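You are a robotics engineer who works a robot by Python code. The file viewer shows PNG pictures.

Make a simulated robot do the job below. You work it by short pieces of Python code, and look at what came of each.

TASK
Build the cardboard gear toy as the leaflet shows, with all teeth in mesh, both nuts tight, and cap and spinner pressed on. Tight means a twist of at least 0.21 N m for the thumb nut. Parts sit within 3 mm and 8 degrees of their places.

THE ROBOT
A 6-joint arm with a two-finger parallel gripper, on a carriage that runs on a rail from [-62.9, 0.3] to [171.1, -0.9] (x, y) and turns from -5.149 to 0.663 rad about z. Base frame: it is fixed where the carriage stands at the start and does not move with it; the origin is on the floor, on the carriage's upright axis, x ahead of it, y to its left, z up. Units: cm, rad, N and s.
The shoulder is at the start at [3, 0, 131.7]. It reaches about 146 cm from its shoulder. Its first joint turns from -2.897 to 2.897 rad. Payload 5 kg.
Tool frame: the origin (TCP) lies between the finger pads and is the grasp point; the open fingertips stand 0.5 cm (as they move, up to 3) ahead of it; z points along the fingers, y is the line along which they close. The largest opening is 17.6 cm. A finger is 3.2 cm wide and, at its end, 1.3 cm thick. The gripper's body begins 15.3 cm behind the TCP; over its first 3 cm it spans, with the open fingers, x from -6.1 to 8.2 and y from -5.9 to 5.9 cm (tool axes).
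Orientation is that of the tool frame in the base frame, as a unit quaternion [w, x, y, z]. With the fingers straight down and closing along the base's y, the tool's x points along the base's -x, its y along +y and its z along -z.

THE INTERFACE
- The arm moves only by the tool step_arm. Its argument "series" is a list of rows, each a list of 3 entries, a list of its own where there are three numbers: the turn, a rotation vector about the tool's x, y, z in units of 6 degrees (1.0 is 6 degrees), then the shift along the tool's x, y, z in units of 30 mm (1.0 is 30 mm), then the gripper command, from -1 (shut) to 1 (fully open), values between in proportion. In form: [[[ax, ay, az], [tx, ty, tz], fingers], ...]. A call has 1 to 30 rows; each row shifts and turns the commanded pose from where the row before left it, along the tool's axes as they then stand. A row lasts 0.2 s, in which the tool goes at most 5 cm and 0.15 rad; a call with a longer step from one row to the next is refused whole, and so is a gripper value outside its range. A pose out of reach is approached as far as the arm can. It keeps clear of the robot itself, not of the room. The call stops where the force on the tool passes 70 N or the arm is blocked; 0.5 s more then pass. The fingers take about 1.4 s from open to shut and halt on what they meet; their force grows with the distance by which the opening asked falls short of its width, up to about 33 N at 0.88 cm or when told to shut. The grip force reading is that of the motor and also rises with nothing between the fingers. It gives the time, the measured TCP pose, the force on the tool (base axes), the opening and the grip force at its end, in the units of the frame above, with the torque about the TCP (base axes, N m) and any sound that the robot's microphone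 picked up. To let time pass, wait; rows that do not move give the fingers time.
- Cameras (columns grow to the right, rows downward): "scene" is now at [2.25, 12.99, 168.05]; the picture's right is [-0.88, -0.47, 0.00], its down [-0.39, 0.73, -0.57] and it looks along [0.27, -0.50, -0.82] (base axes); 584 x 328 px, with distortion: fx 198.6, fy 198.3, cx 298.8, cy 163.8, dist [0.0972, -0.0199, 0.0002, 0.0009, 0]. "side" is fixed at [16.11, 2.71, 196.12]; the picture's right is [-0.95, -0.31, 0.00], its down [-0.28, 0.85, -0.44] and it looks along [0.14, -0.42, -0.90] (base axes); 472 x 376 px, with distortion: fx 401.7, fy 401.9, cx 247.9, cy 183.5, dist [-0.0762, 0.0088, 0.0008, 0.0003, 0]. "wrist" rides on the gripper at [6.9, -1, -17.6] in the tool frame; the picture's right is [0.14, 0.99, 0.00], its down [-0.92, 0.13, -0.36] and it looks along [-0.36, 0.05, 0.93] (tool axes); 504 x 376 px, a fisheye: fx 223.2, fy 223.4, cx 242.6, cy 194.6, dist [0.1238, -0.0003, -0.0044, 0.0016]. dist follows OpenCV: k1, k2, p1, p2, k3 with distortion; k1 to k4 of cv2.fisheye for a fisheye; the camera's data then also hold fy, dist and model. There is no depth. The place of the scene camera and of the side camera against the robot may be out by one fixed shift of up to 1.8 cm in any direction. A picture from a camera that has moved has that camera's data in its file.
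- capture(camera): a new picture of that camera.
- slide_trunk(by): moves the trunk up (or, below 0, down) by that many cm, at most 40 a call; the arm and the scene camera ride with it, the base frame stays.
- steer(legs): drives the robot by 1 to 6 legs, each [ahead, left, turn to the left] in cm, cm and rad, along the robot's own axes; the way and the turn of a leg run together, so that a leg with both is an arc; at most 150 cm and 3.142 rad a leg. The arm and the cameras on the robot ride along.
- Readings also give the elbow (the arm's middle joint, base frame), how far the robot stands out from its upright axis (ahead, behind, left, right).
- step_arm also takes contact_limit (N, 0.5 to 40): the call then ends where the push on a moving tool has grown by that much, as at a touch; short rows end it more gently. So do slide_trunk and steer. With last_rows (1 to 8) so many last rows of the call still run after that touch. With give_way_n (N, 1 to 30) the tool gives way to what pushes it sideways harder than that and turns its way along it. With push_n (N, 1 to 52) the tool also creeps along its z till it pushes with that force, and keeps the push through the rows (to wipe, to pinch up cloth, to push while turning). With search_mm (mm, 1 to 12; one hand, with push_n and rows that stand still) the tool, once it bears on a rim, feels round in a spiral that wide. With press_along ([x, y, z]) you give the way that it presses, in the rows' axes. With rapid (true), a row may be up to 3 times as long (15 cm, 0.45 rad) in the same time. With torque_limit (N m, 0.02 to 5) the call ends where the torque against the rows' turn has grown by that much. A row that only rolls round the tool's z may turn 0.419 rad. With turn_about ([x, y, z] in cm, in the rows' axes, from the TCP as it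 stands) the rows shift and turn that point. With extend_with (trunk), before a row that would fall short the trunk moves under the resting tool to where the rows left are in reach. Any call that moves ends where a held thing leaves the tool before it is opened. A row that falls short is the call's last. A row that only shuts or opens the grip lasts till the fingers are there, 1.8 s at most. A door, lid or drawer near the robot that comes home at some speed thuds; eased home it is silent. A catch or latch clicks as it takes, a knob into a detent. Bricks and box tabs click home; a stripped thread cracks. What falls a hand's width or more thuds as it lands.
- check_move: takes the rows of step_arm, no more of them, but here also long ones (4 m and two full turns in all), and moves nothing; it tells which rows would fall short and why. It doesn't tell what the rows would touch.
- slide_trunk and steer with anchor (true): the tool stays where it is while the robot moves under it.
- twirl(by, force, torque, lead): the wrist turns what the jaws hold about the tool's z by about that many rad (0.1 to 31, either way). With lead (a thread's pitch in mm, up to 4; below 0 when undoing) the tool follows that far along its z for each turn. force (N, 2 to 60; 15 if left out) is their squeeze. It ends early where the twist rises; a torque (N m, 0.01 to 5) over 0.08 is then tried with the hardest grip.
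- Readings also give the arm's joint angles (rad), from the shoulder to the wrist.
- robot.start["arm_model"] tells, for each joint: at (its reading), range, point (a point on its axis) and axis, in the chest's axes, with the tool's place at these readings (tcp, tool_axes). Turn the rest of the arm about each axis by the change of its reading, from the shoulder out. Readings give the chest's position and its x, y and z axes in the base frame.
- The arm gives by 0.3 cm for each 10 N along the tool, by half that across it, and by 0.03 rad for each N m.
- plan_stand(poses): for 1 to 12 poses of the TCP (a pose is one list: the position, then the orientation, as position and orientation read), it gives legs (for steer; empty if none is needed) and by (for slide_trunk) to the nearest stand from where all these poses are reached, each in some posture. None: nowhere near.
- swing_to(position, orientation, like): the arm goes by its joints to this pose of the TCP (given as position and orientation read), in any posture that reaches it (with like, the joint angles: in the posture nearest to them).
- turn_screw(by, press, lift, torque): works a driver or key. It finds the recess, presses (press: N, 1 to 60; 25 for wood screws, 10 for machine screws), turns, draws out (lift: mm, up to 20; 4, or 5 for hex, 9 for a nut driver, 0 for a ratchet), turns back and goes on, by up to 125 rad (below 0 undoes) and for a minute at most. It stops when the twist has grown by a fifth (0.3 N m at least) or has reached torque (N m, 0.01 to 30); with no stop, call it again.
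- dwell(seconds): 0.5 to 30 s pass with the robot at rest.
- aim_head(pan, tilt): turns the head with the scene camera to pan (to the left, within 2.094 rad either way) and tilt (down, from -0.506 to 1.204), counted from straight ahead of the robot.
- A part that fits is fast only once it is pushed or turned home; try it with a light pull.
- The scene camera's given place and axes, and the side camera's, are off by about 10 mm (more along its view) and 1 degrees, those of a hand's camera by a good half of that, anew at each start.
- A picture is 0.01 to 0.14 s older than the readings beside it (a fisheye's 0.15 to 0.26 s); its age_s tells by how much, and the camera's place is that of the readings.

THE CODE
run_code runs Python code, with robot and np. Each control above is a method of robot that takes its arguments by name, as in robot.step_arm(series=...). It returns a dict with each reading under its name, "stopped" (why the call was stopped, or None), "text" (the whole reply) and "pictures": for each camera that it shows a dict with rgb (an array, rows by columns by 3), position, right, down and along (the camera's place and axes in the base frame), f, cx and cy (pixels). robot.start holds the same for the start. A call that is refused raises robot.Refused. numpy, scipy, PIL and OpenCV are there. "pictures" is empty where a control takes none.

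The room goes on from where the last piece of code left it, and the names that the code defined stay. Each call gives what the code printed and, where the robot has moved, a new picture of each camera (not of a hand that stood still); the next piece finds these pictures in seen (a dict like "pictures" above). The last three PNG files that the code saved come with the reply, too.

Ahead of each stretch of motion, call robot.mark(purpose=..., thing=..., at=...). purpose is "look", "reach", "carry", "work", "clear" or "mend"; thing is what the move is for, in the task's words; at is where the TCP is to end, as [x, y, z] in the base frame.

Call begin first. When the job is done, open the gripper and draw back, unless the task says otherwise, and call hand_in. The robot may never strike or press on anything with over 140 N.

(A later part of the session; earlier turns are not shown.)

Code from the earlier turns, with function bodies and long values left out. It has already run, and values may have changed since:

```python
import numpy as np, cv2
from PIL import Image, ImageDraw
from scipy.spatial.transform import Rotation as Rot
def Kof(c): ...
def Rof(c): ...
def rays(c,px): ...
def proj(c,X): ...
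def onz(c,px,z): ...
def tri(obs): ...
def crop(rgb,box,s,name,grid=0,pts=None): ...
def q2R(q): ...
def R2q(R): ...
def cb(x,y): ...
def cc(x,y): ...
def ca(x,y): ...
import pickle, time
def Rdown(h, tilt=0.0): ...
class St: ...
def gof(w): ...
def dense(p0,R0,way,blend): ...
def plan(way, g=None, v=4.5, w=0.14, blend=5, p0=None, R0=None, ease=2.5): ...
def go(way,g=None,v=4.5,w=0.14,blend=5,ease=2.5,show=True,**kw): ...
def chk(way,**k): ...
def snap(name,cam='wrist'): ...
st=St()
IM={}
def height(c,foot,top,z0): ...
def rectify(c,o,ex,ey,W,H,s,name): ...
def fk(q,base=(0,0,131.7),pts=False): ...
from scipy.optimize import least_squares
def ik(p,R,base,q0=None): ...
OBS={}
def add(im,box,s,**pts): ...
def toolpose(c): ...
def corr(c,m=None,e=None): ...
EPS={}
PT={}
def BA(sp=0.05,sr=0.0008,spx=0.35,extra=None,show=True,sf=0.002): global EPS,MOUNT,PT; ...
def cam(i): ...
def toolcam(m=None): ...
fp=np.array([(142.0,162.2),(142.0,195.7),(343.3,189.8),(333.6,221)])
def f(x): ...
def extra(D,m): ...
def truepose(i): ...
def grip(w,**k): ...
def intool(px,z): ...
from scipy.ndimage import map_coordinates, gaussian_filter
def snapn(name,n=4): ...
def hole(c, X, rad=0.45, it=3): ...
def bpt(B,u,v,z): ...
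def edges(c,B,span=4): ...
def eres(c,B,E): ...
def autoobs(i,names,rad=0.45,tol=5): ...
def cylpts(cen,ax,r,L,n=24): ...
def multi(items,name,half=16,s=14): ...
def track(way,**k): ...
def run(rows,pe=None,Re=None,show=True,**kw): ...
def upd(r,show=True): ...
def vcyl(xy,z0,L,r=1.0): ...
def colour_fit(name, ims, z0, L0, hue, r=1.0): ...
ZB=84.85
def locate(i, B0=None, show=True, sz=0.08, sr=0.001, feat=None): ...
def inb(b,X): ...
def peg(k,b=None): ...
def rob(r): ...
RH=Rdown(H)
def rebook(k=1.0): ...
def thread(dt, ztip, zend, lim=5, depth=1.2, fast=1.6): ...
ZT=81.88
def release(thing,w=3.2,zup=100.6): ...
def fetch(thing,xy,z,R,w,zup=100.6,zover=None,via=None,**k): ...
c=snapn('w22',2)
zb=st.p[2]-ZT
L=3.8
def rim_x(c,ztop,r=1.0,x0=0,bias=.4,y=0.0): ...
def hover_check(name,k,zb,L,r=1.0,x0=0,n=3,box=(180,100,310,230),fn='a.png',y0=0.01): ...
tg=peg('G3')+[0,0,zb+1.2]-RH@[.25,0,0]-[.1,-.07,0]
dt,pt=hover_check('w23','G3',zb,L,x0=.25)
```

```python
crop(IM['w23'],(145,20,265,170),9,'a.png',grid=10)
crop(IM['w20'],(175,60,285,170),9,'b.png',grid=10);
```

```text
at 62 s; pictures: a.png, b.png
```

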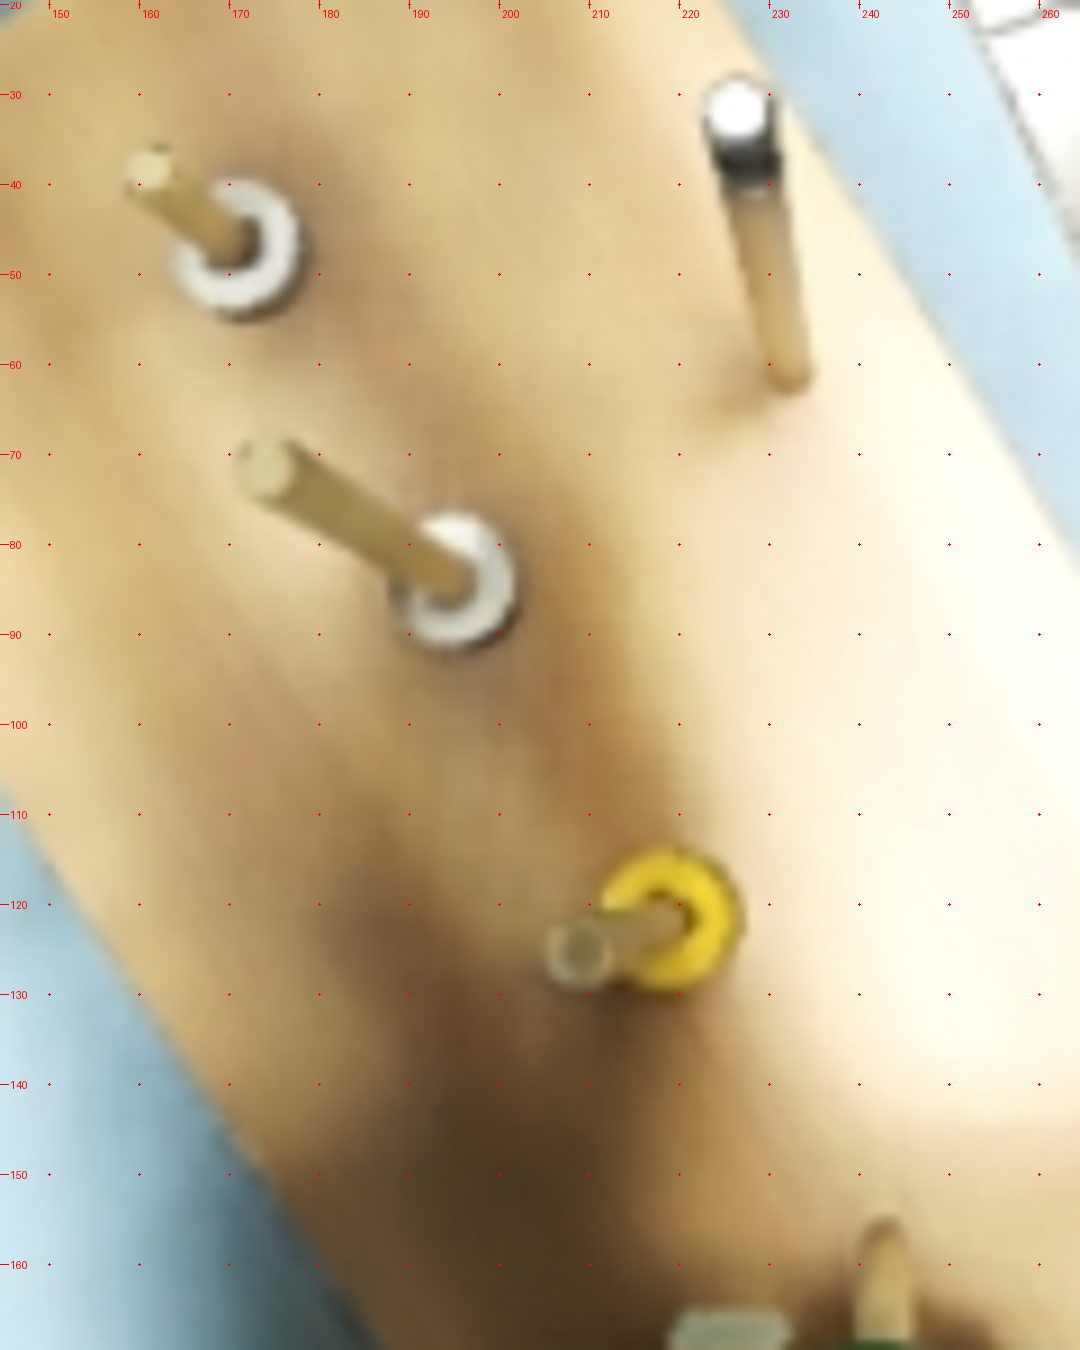

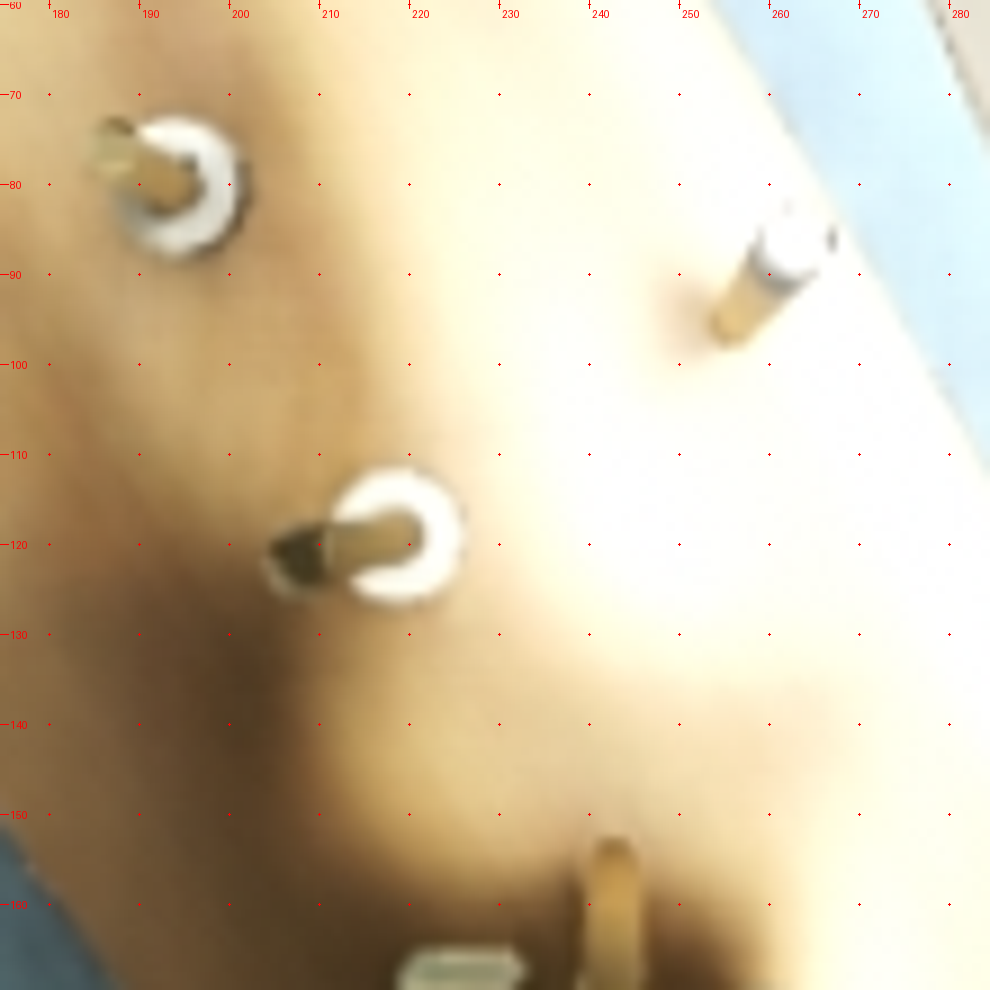

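```python
add('w23',(145,20),9,G0=(149,168),G1=(264,467),G2=(580,952),Pa=(737,108),Paf=(788,371),G3f=(886,1238),s0=(235,246),s1=(451,578),s2=(670,919))
add('w20',(175,60),9,G0=(113,148),G1=(301,562),Pa=(796,242),Paf=(732,325),G2f=(614,859),s0=(176,185),s1=(396,535))
def extra(D,m):
    hw=1.55
    X=[(hw,-8.81,.5),(-hw,-8.81,.5),(hw,8.81,.5),(-hw,8.81,.5)]
    o=[(proj(toolcam(m),X)-fp).ravel()/1.5]
    u=(D['G4']-D['G0'])[:2]; u/=np.linalg.norm(u); n=np.array([-u[1],u[0]])
    o.append([(D[k]-D['G0'])[:2]@n/.01 for k in ['G1','G2','G3']])
    o.append([(D['G1'][2]-D['G2'][2])/.01,(D['G3'][2]-D['G2'][2])/.01,(D['Pa'][2]-D['Pb'][2])/.01])
    o.append((D['G1']+D['G3']-2*D['G2'])[:2]/.01); o.append((D['G0']+D['G2']-2*D['G1'])[:2]/.01); o.append((D['Pa']+D['Pb']-2*D['G2'])[:2]/.01)
    o.append([(D['Pa']-D['G1'])[:2]@u/.01])
    o.append([(D[k][2]-D['G1f'][2])/.02 for k in ['G0f','G2f','G3f','G4f','Paf','Pbf','bnl','bfl','bnr','bfr']])
    for a,b_ in [('s0','G0'),('s1','G1')]: o.append(np.r_[(D[a]-D[b_])[:2]/.05,(D[a][2]-D['G1f'][2]-1)/.03])
    return np.concatenate(o)
t0=time.time(); BA(extra=extra,show=False,sp=0.12,sr=.0015); print(time.time()-t0)
for k in ['G0','G1','G2','G3','G4','Pa','Pb','G1f']: print(k,PT[k].round(2))
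for i,k in [('w7','G1'),('w20','G2'),('w23','G3')]:
    p,R=truepose(i); print(i,p.round(2),IM[i]['tp'],EPS[i][:3].round(2),np.degrees(EPS[i][3:]).round(2),(R.T@(PT[k]-p)).round(2))
print(rim_x(IM['w23'],zb-L,1,.2))
```

```text
mount [-0.24  0.09  0.22] [-0.02  0.36 -0.16] -0.0018 sd [0.06 0.06 0.1 ] [0.07 0.08 0.1 ]
3.2997796535491943
G0 [ 44.91 -37.81  89.7 ]
G1 [ 51.29 -37.04  95.7 ]
G2 [ 57.66 -36.27  95.7 ]
G3 [ 64.04 -35.49  95.7 ]
G4 [ 71.27 -34.61  92.96]
Pa [ 50.54 -30.88  96.66]
Pb [ 64.79 -41.65  96.66]
G1f [ 51.29 -37.04  84.75]
w7 [ 51.22 -37.04 101.9 ] [ 51.13 -37.08 101.73] [-0.01  0.09  0.08] [ 0.    0.05 -0.06] [-0.08  0.05  6.19]
w20 [ 57.89 -36.44 100.93] [ 57.79 -36.43 100.93] [ 0.09 -0.18 -0.03] [-0.03 -0.    0.03] [0.28 0.04 5.22]
w23 [ 63.97 -35.55 101.31] [ 64.29 -35.69 101.23] [-0.36  0.1   0.14] [ 0.02  0.1  -0.01] [-0.06  0.12  5.61]
(np.float64(0.16183537723630476), np.float64(5.324671249037368), np.float64(97.45628088745325))
at 62 s; pictures: none, as the robot has not moved
```

```python
ZB=84.78
r=thread([-.23,.11],95.7+zb,ZB+zb+.12)
c=snapn('w24',2); crop(c,(200,150,290,230),6,'a.png',grid=10)
```

```text
t 63.6 p [64.72, -35.81, 100.22] h -33.1 z [ 0.001  0.002 -1.   ] F [0.7, -1.1, 0.4] T [-0.04, 0.0, 0.01] open 2.0 16.4
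   > stopped in row 5: the force on the tool changed by as much as was asked; the commanded pose now lies on the row's line, as far along as the tool got
at 64 s; pictures: scene, wrist, side, a.png
```

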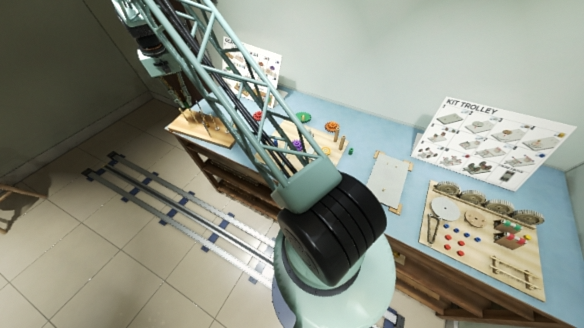

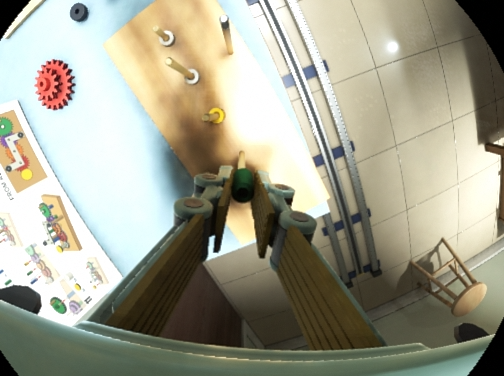

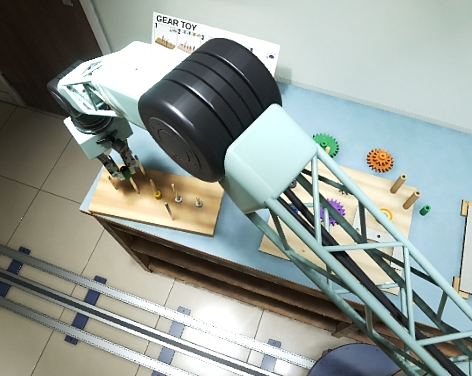

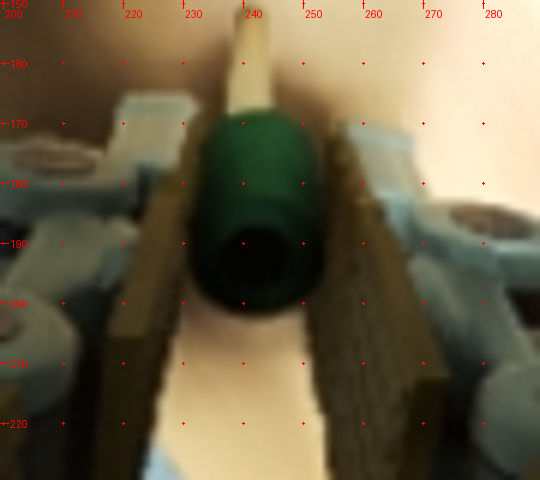

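```python
print(st.cp, st.r['joint angles'])
crop(IM['w24'],(140,10,270,210),7,'a.png',grid=10);
```

```text
[ 64.37159397 -35.63964712 100.20725494] [0.375, 1.056, 0.0, 1.203, 0.002, 0.883, 0.202]
at 64 s; pictures: a.png
```

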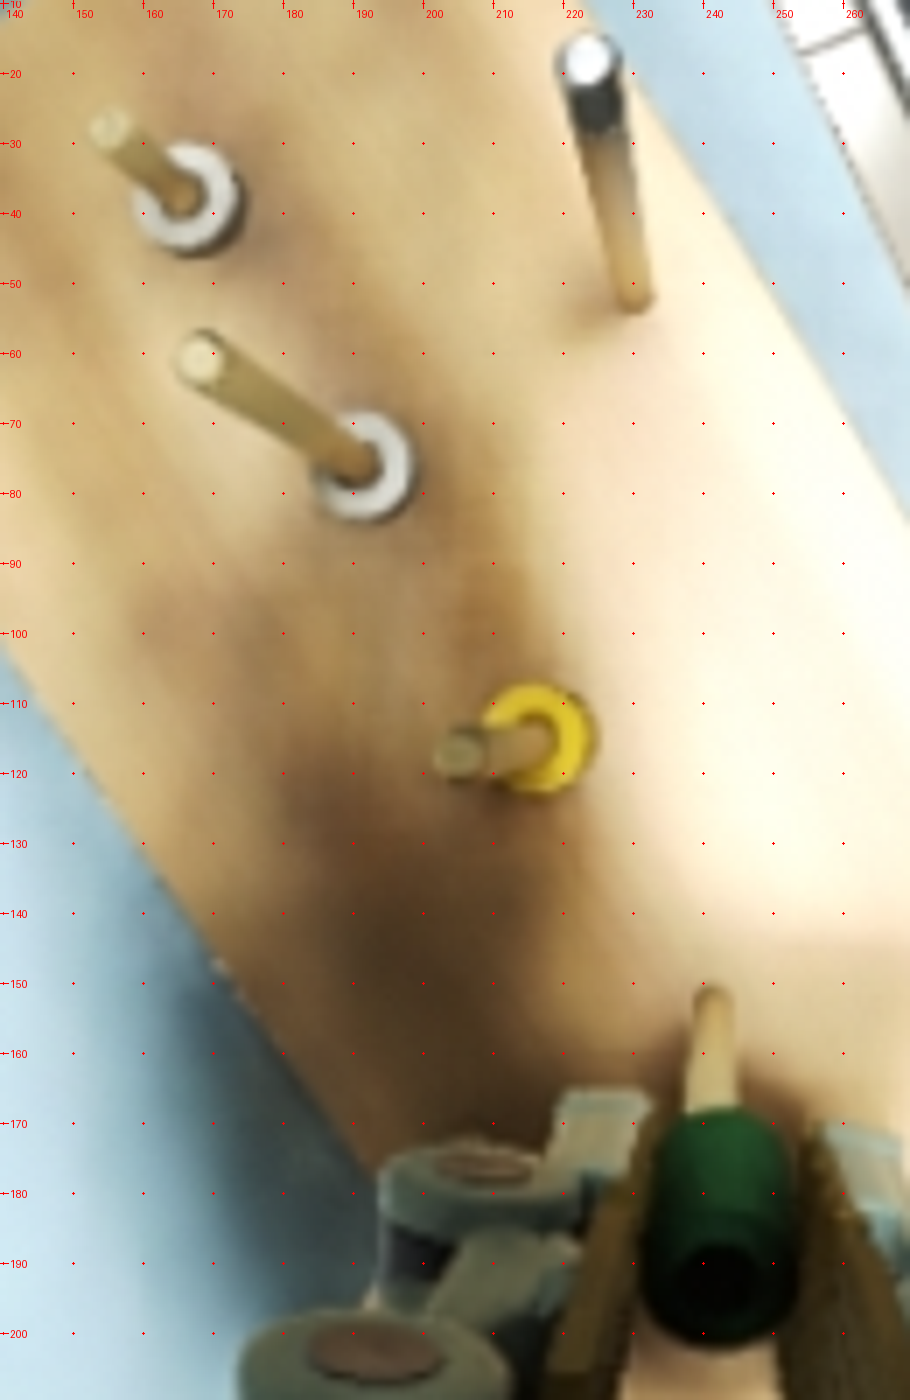

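```python
add('w24',(140,10),7,G0=(111,128),G1=(201,358),G2=(458,752),Pa=(586,61),Paf=(635,298),G3f=(712,1001),s0=(184,196),s1=(361,462),s2=(538,737))
for i in ['w19','w20','w22','w23','w24']: autoobs(i,['nut1'] if i!='w22' else ['nut2','blue2','purple'],rad=.35,tol=6)
BA(extra=extra,show=False,sp=0.12,sr=.0015)
for i,k in [('w20','G2'),('w23','G3'),('w24','G3')]:
    p,R=truepose(i); print(i,p.round(2),IM[i]['tp'],toolpose(IM[i])[0].round(2),R[:,2].round(4),np.degrees(EPS[i][3:]).round(2),(R.T@(PT[k]-p)).round(2),IM[i]['age_s'])
print(rim_x(IM['w24'],zb-L,1,.2))
```

```text
nut1 [-2.8  3.3] 45; 
nut1 [ 0.7 -0.3] 38; 
nut2 [-0.7  0.3] 48; blue2 [-0.3 -0.5] 68; purple [-0.5  0.7] 87; 
nut1 [1.2 3.9] 45; 
nut1 [-0.4 -0.4] 35; 
mount [-0.25  0.09  0.22] [-0.02  0.35 -0.22] -0.002 sd [0.06 0.06 0.1 ] [0.07 0.07 0.09]
w20 [ 57.86 -36.44 100.94] [ 57.79 -36.43 100.93] [ 57.8  -36.26 100.96] [-0.0022 -0.0032 -1.    ] [-0.02  0.02  0.02] [0.28 0.05 5.21] 0.187
w23 [ 63.95 -35.54 101.33] [ 64.29 -35.69 101.23] [ 64.33 -35.65 101.17] [-0.0093 -0.0015 -1.    ] [ 0.02  0.16 -0.04] [-0.06  0.12  5.6 ] 0.169
w24 [ 64.73 -35.74 100.23] [ 64.72 -35.81 100.22] [ 64.6  -35.69 100.22] [ 3.e-04  3.e-04 -1.e+00] [ 0.01 -0.03  0.03] [ 0.75 -0.17  4.49] 0.185
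(np.float64(0.027804455801534306), np.float64(6.78944834920589), np.float64(118.14053704456427))
at 64 s; pictures: none, as the robot has not moved
```

```python
r=robot.dwell(seconds=0.6); upd(r)
c=snapn('w25',3)
def shift(a,b,box):
    A=cv2.cvtColor(a['rgb'],cv2.COLOR_RGB2GRAY)[box[1]:box[3],box[0]:box[2]].astype(np.float32); Bq=cv2.cvtColor(b['rgb'],cv2.COLOR_RGB2GRAY)[box[1]:box[3],box[0]:box[2]].astype(np.float32)
    W=np.eye(2,3,dtype=np.float32); cc_,W=cv2.findTransformECC(A,Bq,W,cv2.MOTION_TRANSLATION); return W[:,2].round(2),round(cc_,3)
print(shift(IM['w24'],c,(150,15,240,130)),shift(IM['w24'],c,(215,165,270,205)),toolpose(c)[0],toolpose(c)[1][:,2],r['joint angles'],r['chest position'],r['chest axes'])
crop(c,(200,140,290,230),6,'a.png',grid=10);
```

```text
t 64.2 p [64.36, -35.8, 100.15] h -33.1 z [ 0.002  0.001 -1.   ] F [-0.3, -0.2, -0.2] T [0.01, -0.02, 0.0] open 2.0 16.6
   > mean force: [0.12, 0.27, -0.02]
(array([0.14, 0.75], dtype=float32), 0.992) (array([ 0.06, -0.08], dtype=float32), 0.998) [ 64.46343432 -35.71390656 100.27270961] [ 1.64130232e-03 -8.04609605e-04 -9.99998329e-01] [0.375, 1.052, 0.0, 1.21, 0.002, 0.876, 0.202] [-29.61, 0.16, 131.67] [[1.0, -0.0011, 0.0], [0.0011, 1.0, 0.0], [0.0, 0.0, 1.0]]
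at 64 s; pictures: scene, wrist, side, a.png
```

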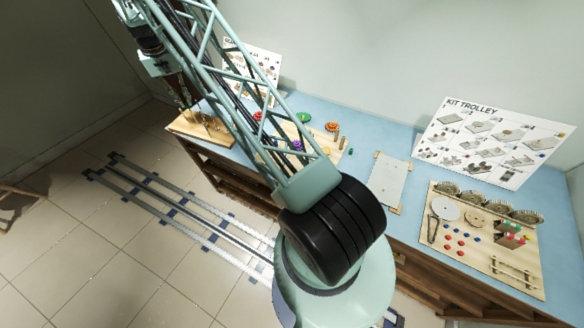

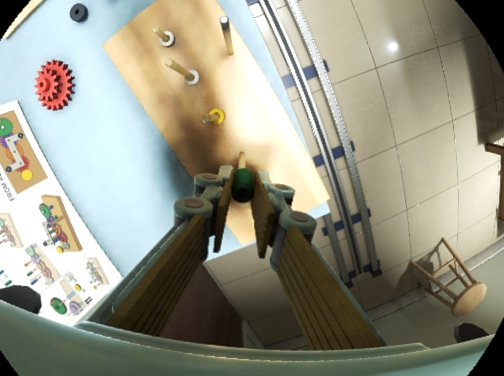

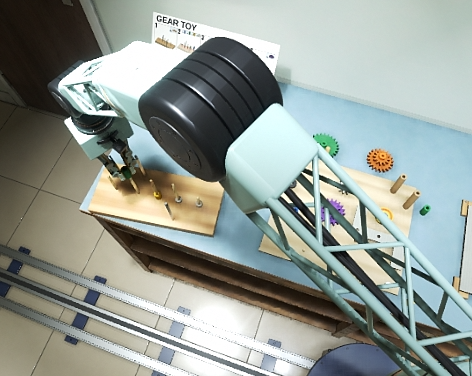

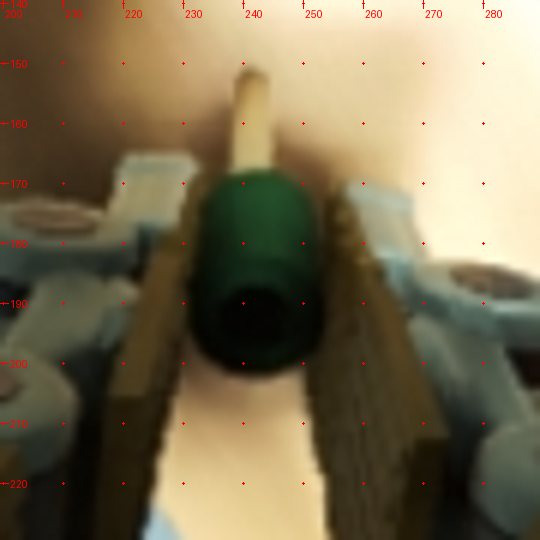

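```python
pts=cylpts([.135,0.03,zb-L/2],[np.sin(.05),0,np.cos(.05)],1,L)
a=crop(IM['w25'],(222,158,262,210),14,None,grid=10,pts=proj(toolcam(),pts)); 
def bright(c,gam=.5):
    d=dict(c); d['rgb']=(255*(c['rgb']/255.)**gam).astype(np.uint8); return d
a=crop(bright(IM['w25']),(222,158,262,210),14,None,pts=proj(toolcam(),np.r_[pts,cylpts([.04,0.03,zb-L],[0,0,1],.42,0)]))
b_=crop(bright(IM['w23']),(222,158,262,210),14,None,pts=proj(toolcam(),np.r_[cylpts([.16,0.02,zb-L/2],[0,0,1],1,L),cylpts([.16,0.02,zb-L],[0,0,1],.42,0)]))
o=Image.new('RGB',(a.width*2,a.height)); o.paste(a,(0,0)); o.paste(b_,(a.width,0)); o.save('a.png')
```

```text
at 64 s; pictures: a.png
```

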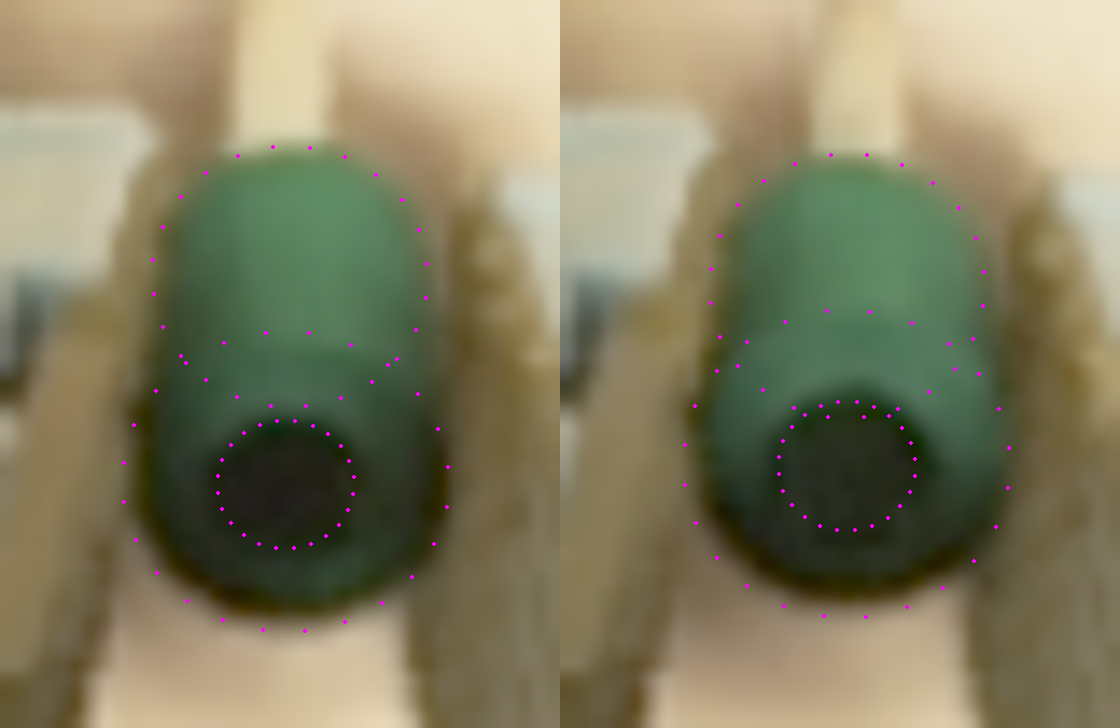

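```python
def go(way,g=None,v=4.5,w=0.14,blend=5,ease=2.5,show=True,still=0,**kw):
    rows,pe,Re=plan(way,g,v,w,blend,ease=ease)
    rows+= [[[0,0,0],[0,0,0],rows[-1][2]]]*still
    return run(rows,pe,Re,show,**kw)
robot.mark(purpose='mend',thing='green spacer',at=[64.0,-35.5,100.6])
Rn=st.cR@Rot.from_euler('y',-.05).as_matrix(); pb=np.array([.23,.04,zb])
pn=st.cp+st.cR@np.array([.66,-.155,zb-.45])-Rn@pb
go([(st.cp+[0,0,.35],None),(pn,Rn)],v=.4,w=.02,blend=.2,ease=1,still=3)
c=snapn('w26',3); crop(c,(140,10,270,210),7,'a.png',grid=10);
```

```text
t 65.9 p [63.79, -35.5, 100.63] h -33.2 z [ 0.038 -0.028 -0.999] F [-0.3, -1.0, 0.1] T [-0.02, -0.01, 0.01] open 2.0 16.4
   > mean force: [0.29, 0.01, -0.26]
   err [ 0.07 -0.05 -0.03] [-0.03  0.24 -0.25]
at 66 s; pictures: scene, wrist, side, a.png
```

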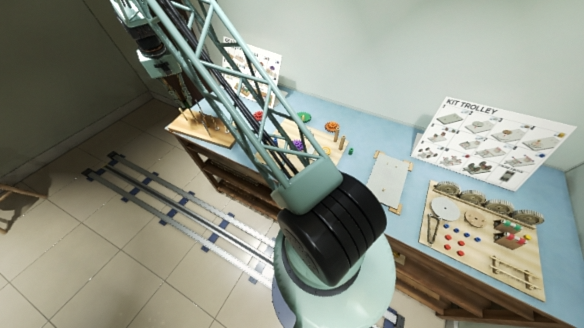

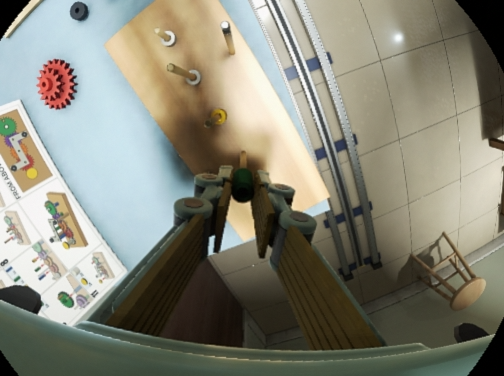

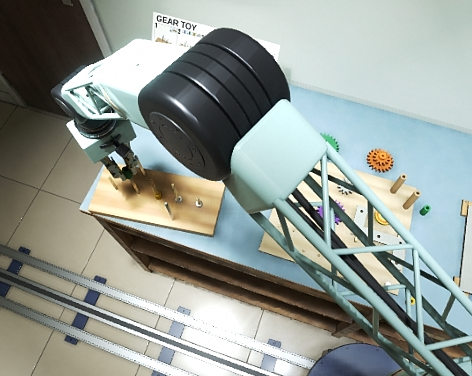

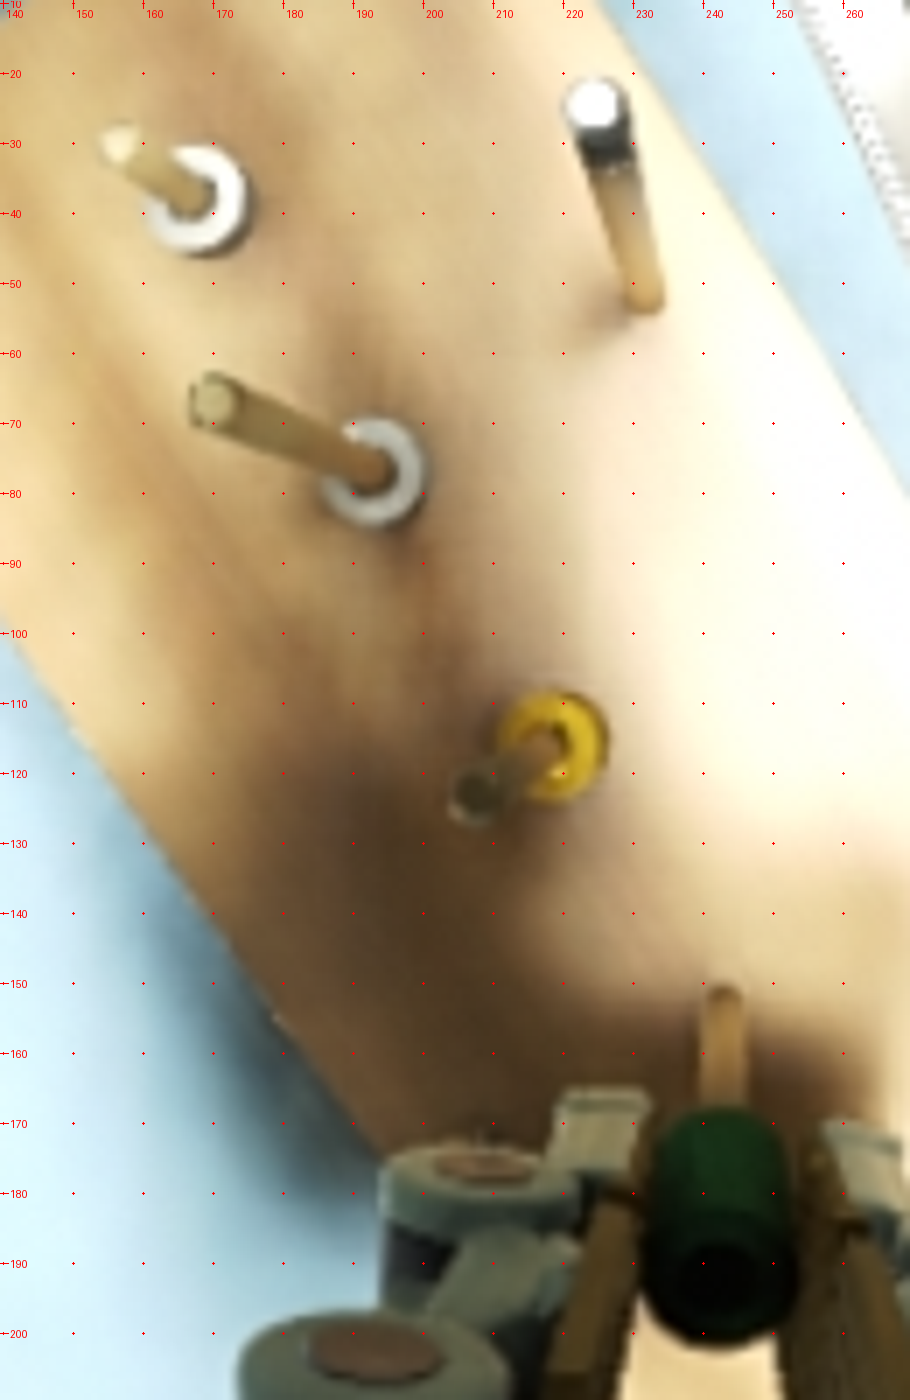

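```python
add('w26',(140,10),7,G0=(120,145),G1=(214,401),G2=(476,792),Pa=(592,103),Paf=(646,298),G3f=(724,1002),s0=(196,198),s1=(373,469),s2=(553,745))
def pnp(i,sp=.3,sr=.002,show=True):
    ks=[k for (ii,k) in OBS if ii==i and k in PT]; X=np.array([PT[k] for k in ks]); v=np.array([OBS[(i,k)] for k in ks])
    f=lambda e:np.r_[(proj(corr(IM[i],None,e),X)-v).ravel()/.3,e[:2]/sp,e[2]/.1,e[3:]/sr]
    s=least_squares(f,np.zeros(6),x_scale=[.1]*3+[.001]*3); EPS[i]=s.x
    if show: print(i,'eps',s.x[:3].round(2),np.degrees(s.x[3:]).round(2),{k:r.round(1).tolist() for k,r in zip(ks,s.fun[:2*len(ks)].reshape(-1,2)*.3)})
    return truepose(i)
p,R=pnp('w26'); d=PT['G3']-(p+R@pb); print(p,d)
def thread(d,drop,zend,lim=4,depth=1.0,fast=1.6,v=.3):
    # d: base xy shift; drop: way down to the tip
    xy=st.cp[:2]+np.array(d)[:2]; zt=st.cp[2]-drop
    r=go([(np.r_[xy,min(st.cp[2]-.03,zt+.45)],None),(np.r_[xy,zt-depth],None)],blend=.1,v=v,ease=.7,contact_limit=lim)
    if r['stopped'] or zend is None: return r
    if np.linalg.norm(r['force'])>3.5: print('force high'); return r
    return go([(np.r_[xy,zend],None)],v=fast)
robot.mark(purpose='carry',thing='green spacer',at=[64.0,-35.5,ZB+zb])
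if np.linalg.norm(d[:2])<.25: r=thread(d,-d[2],ZB+zb+.15)
```

```text
w26 eps [ 0.18 -0.04 -0.03] [ 0.01 -0.03  0.03] {'G0': [-0.1, -0.2], 'G1': [-0.1, -0.2], 'G2': [-0.1, -0.2], 'Pa': [0.1, 0.2], 'Paf': [0.1, -0.0], 'G3f': [0.3, -0.5], 's0': [-0.1, 0.3], 's1': [0.2, 0.1], 's2': [-0.2, 0.5]}
[ 64.02119041 -35.49904807 100.79442153] [ 0.00453812 -0.00768029 -0.70495681]
t 67.7 p [63.89, -35.56, 98.92] h -33.2 z [ 0.039 -0.028 -0.999] F [0.5, 0.5, -1.4] T [0.14, -0.34, 0.07] open 1.97 16.2
   err [ 0.16 -0.1  -0.04] [-0.06  0.13 -0.25]
t 69.9 p [63.9, -35.72, 89.26] h -33.2 z [ 0.041 -0.031 -0.999] F [2.1, 0.0, 0.5] T [-0.02, -0.08, -0.01] open 1.97 16.3
   err [ 0.17 -0.26 -0.02] [-0.2   0.06 -0.25]
at 70 s; pictures: scene, wrist, side
```

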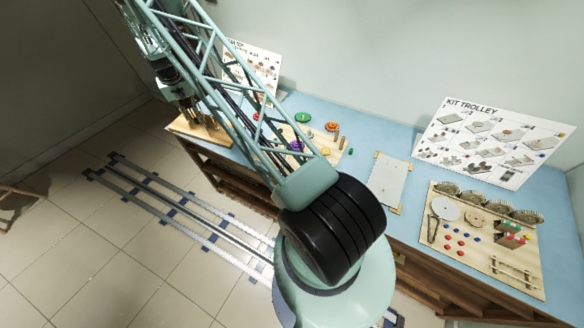

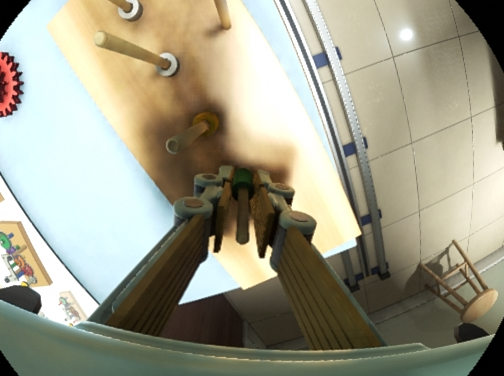

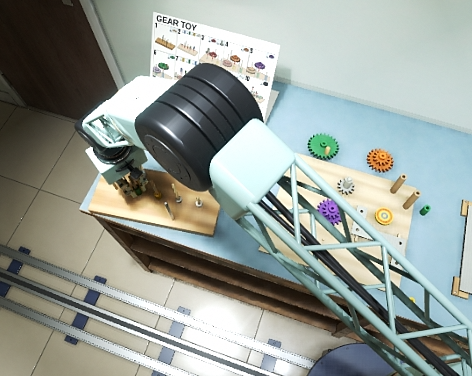

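```python
release('green spacer')
st.cp=st.cp+[.25,-.07,0]
fetch('blue spacer',PT['blue1'],86.4,RH,3.4,via=[((46,-40,102),RH,gof(3.4))],zover=97,ease=3.5,still=1)
c=snapn('w27',2); zb=st.p[2]-ZT; L=5.2
x,_,_=rim_x(c,zb-L); print('zb',zb,x)
crop(bright(c),(200,150,290,230),6,'b.png',grid=10,pts=proj(toolcam(),cylpts([x,0,zb-L/2],[0,0,1],1,L)));
```

```text
t 70.4 p [63.89, -35.72, 89.18] h -33.2 z [ 0.039 -0.028 -0.999] F [0.1, -0.2, -0.9] T [0.05, 0.03, 0.01] open 3.18 0.1
   > mean force: [-0.18, 0.1, 0.36]
t 74.1 p [31.18, -42.31, 86.37] h -33.1 z [ 0.001  0.002 -1.   ] F [-0.2, -0.1, 0.2] T [-0.03, -0.02, 0.01] open 3.26 0.0
   err [-0.02  0.13 -0.03] [ 0.11 -0.03 -0.13]
zb 4.490000000000009 -0.1191353430145349
at 74 s; pictures: scene, wrist, side, b.png
```

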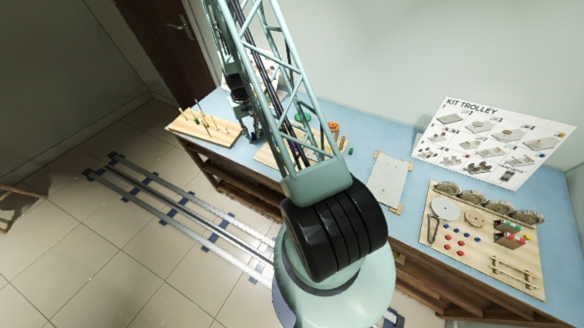

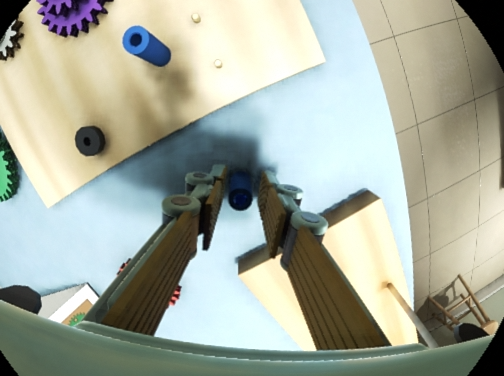

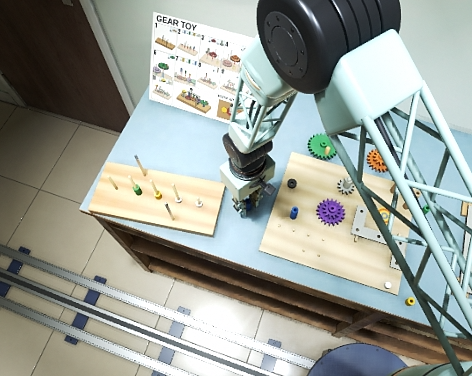

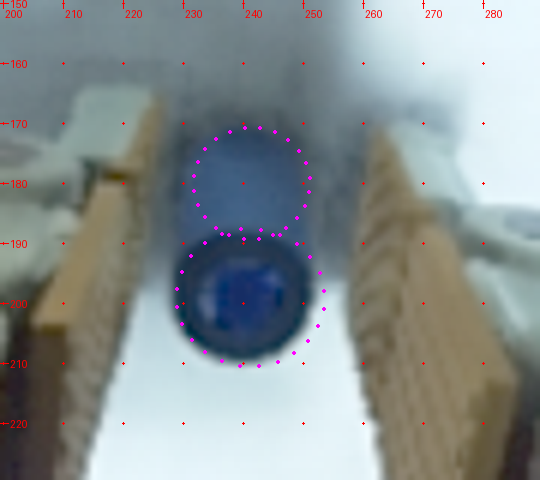

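```python
grip(1.15)
tg=PT['G4']+[0,0,zb+1.0]-RH@[x,0,0]
robot.mark(purpose='carry',thing='blue spacer',at=[tg[0],tg[1],ZB+zb])
go([(st.cp+[0,0,11],None),(np.r_[46,-39,103.5],RH),(np.r_[tg[:2],103.3],RH),(tg,RH)],blend=[7,6,2.5],ease=4,still=3)
def look_peg(name,box=(140,10,270,215),s=7,n=3,fn='a.png',ks=None):
    c=snapn(name,n); ks=ks or [k for k in PT if k[0] in 'GPs' and k!='spin']
    crop(c,box,s,fn,grid=10); return c
c=look_peg('w28',(150,10,270,215)); print(rim_x(c,zb-L,1,x))
```

```text
t 74.9 p [31.18, -42.31, 86.36] h -33.1 z [ 0.001  0.002 -1.   ] F [-0.3, -0.9, 0.0] T [-0.01, 0.02, -0.03] open 2.0 25.5
   > mean force: [0.17, -0.03, -0.55]
t 79.0 p [71.12, -34.46, 98.7] h -33.1 z [ 0.001  0.002 -1.   ] F [-0.6, 0.0, 0.3] T [0.02, -0.03, -0.02] open 2.0 25.9
   > mean force: [-0.07, -0.22, -0.79]
   err [-0.01  0.07  0.22] [ 0.11 -0.03 -0.13]
(np.float64(-0.20197277301073518), np.float64(12.444329659435299), np.float64(98.01513909528994))
at 79 s; pictures: scene, wrist, side, a.png
```

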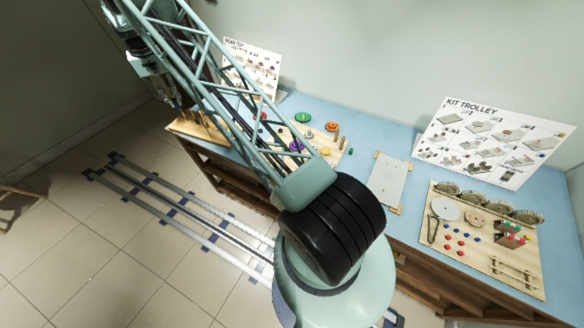

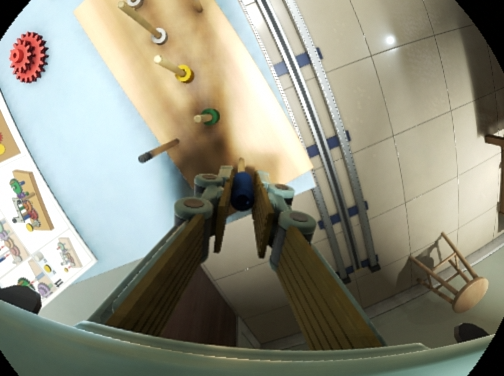

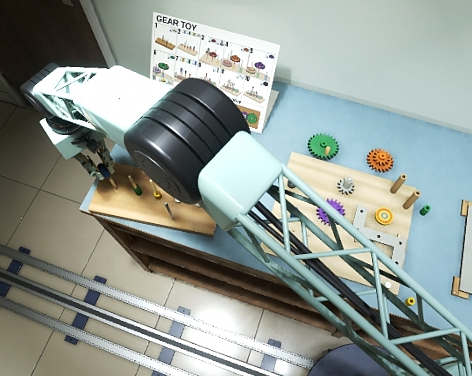

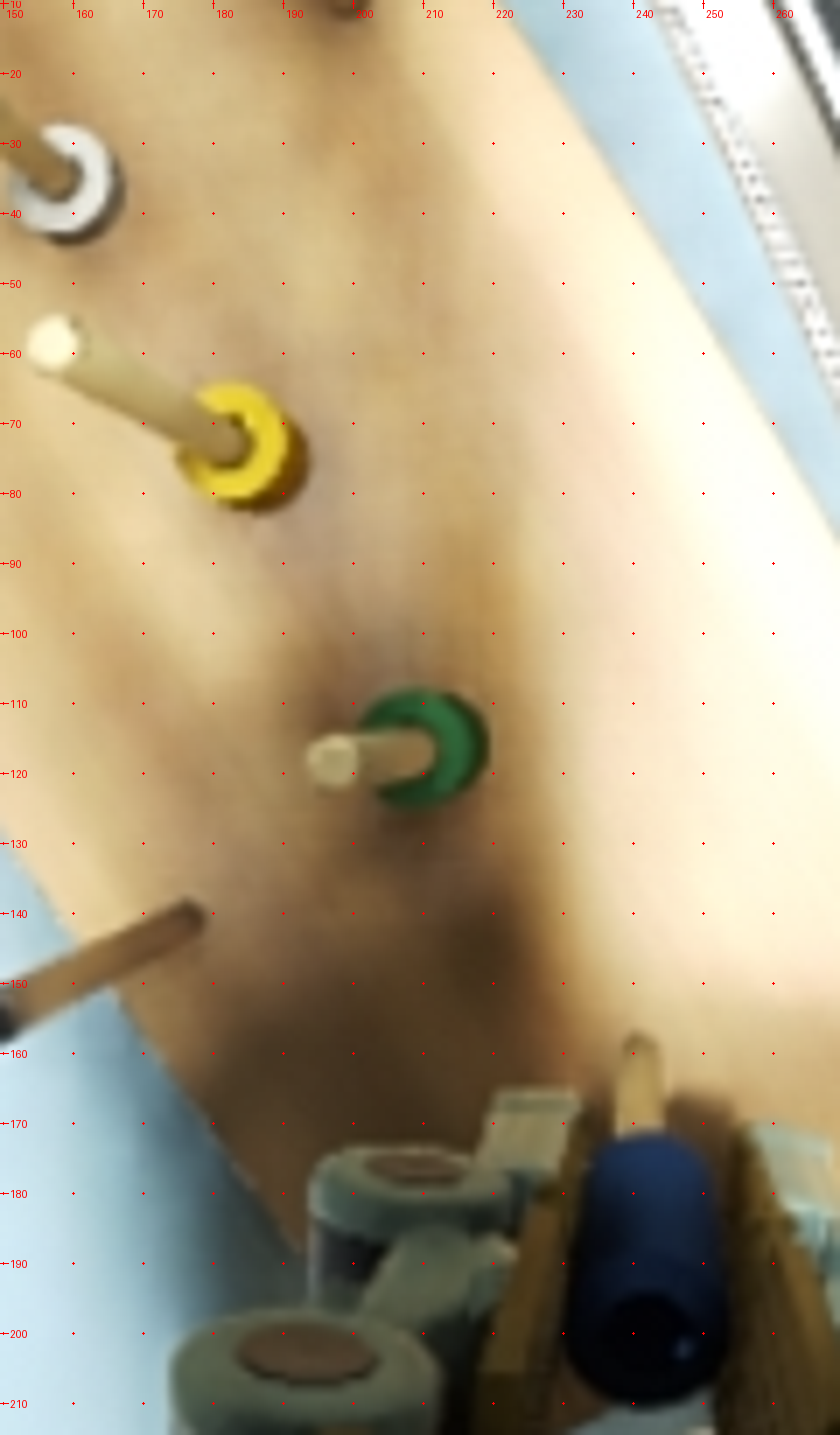

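```python
add('w28',(150,10),7,G2=(52,343),G3=(333,761),Pbf=(186,918),G4f=(639,1051),s1=(61,179),s2=(233,441),s3=(412,748))
BA(extra=extra,show=False,sp=0.15,sr=.0015)
p,R=truepose('w28'); print(p,st.cp,R.T@(PT['G4']-p),PT['G4'],PT['G3'])
def inhand(c,cen,L,r=1,ax=(0,0,1),box=(222,158,262,216),fn='a.png',extra_pts=None,s=14):
    pts=cylpts(cen,ax,r,L); top=np.array(cen)-np.array(ax)*L/2; pts=proj(toolcam(),np.r_[pts,cylpts(top,ax,.42,0)])
    if extra_pts is not None: pts=np.r_[pts,extra_pts]
    crop(bright(c),box,s,fn,pts=pts)
def shaft(c,k,r=.35,R=None):
    X=PT[k]; v=(X-c['position'])[:2]; n=np.array([-v[1],v[0],0])/np.linalg.norm(v)
    return proj(c,[np.r_[X[:2],z]+sg*r*n for z in np.arange(ZB,X[2],1.) for sg in(-1,1)])
inhand(IM['w28'],[-.17,.08,zb-L/2],L,extra_pts=shaft(cam('w28'),'G4'),box=(222,152,262,216))
```

```text
mount [-0.26  0.08  0.23] [-0.02  0.36 -0.24] -0.0017 sd [0.06 0.06 0.11] [0.06 0.07 0.1 ]
[ 71.19164764 -34.52272013  98.71102203] [ 71.12566832 -34.53229006  98.48419471] [-0.00769787 -0.11970374  5.69888516] [ 71.13859863 -34.60946865  93.01178166] [ 63.94505345 -35.4891262   95.7269049 ]
at 79 s; pictures: a.png
```

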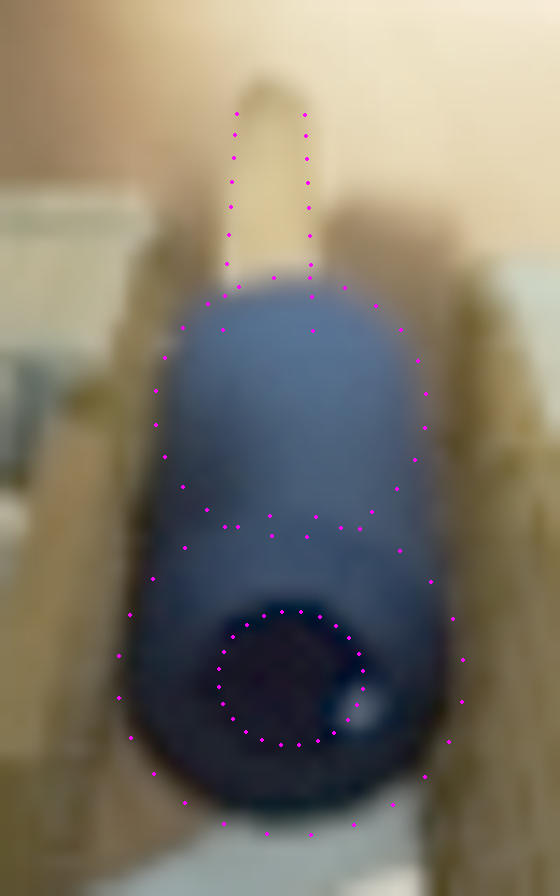

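```python
pb=np.array([-.14,.07,zb]); d=PT['G4']-(p+R@pb); print(d)
r=thread(d,-d[2],ZB+zb+.1-(p[2]-st.cp[2]))
```

```text
[-0.21344328 -0.08208674 -1.20937935]
t 81.2 p [70.98, -34.63, 96.29] h -33.2 z [ 0.006  0.005 -1.   ] F [1.6, 2.6, 1.5] T [0.1, -0.1, 0.0] open 2.0 25.3
   err [ 0.07 -0.02  0.02] [ 0.26 -0.32 -0.24]
t 82.8 p [70.86, -34.65, 89.25] h -33.2 z [ 0.006  0.    -1.   ] F [3.4, 2.5, 2.4] T [0.03, -0.09, 0.01] open 1.94 25.0
   err [-0.05 -0.04  0.11] [ 0.01 -0.36 -0.24]
at 83 s; pictures: scene, wrist, side
```

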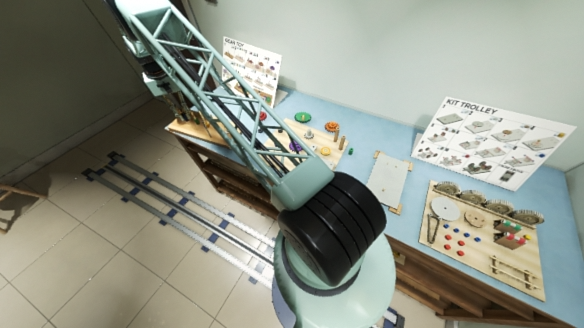

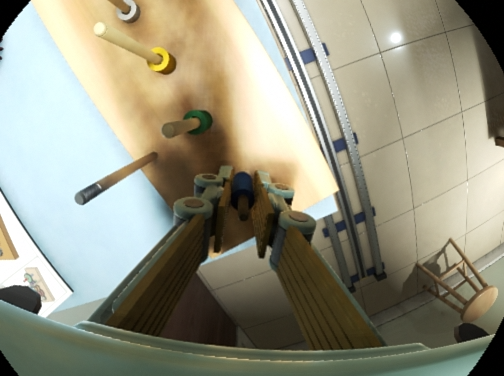

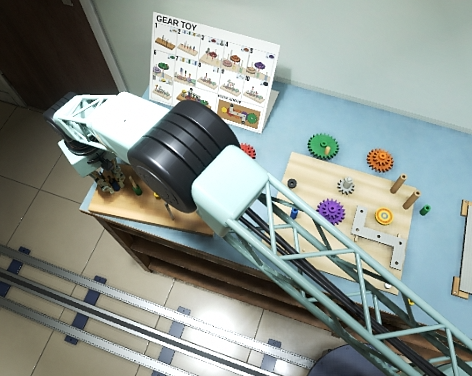

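```python
release('blue spacer')
crop(IM['w19'],(185,250,275,325),11,'a.png',grid=10)
crop(IM['w22'],(5,0,95,105),10,'b.png',grid=10)
crop(IM['w19'],(5,100,95,210),9,'c.png',grid=10);
```

```text
t 84.5 p [70.86, -34.65, 89.24] h -33.2 z [ 0.006  0.    -1.   ] F [-0.5, -0.2, 0.6] T [0.02, -0.02, 0.03] open 3.22 0.1
   > mean force: [0.53, 0.04, 0.21]
at 84 s; pictures: scene, wrist, side, a.png, b.png, c.png
```

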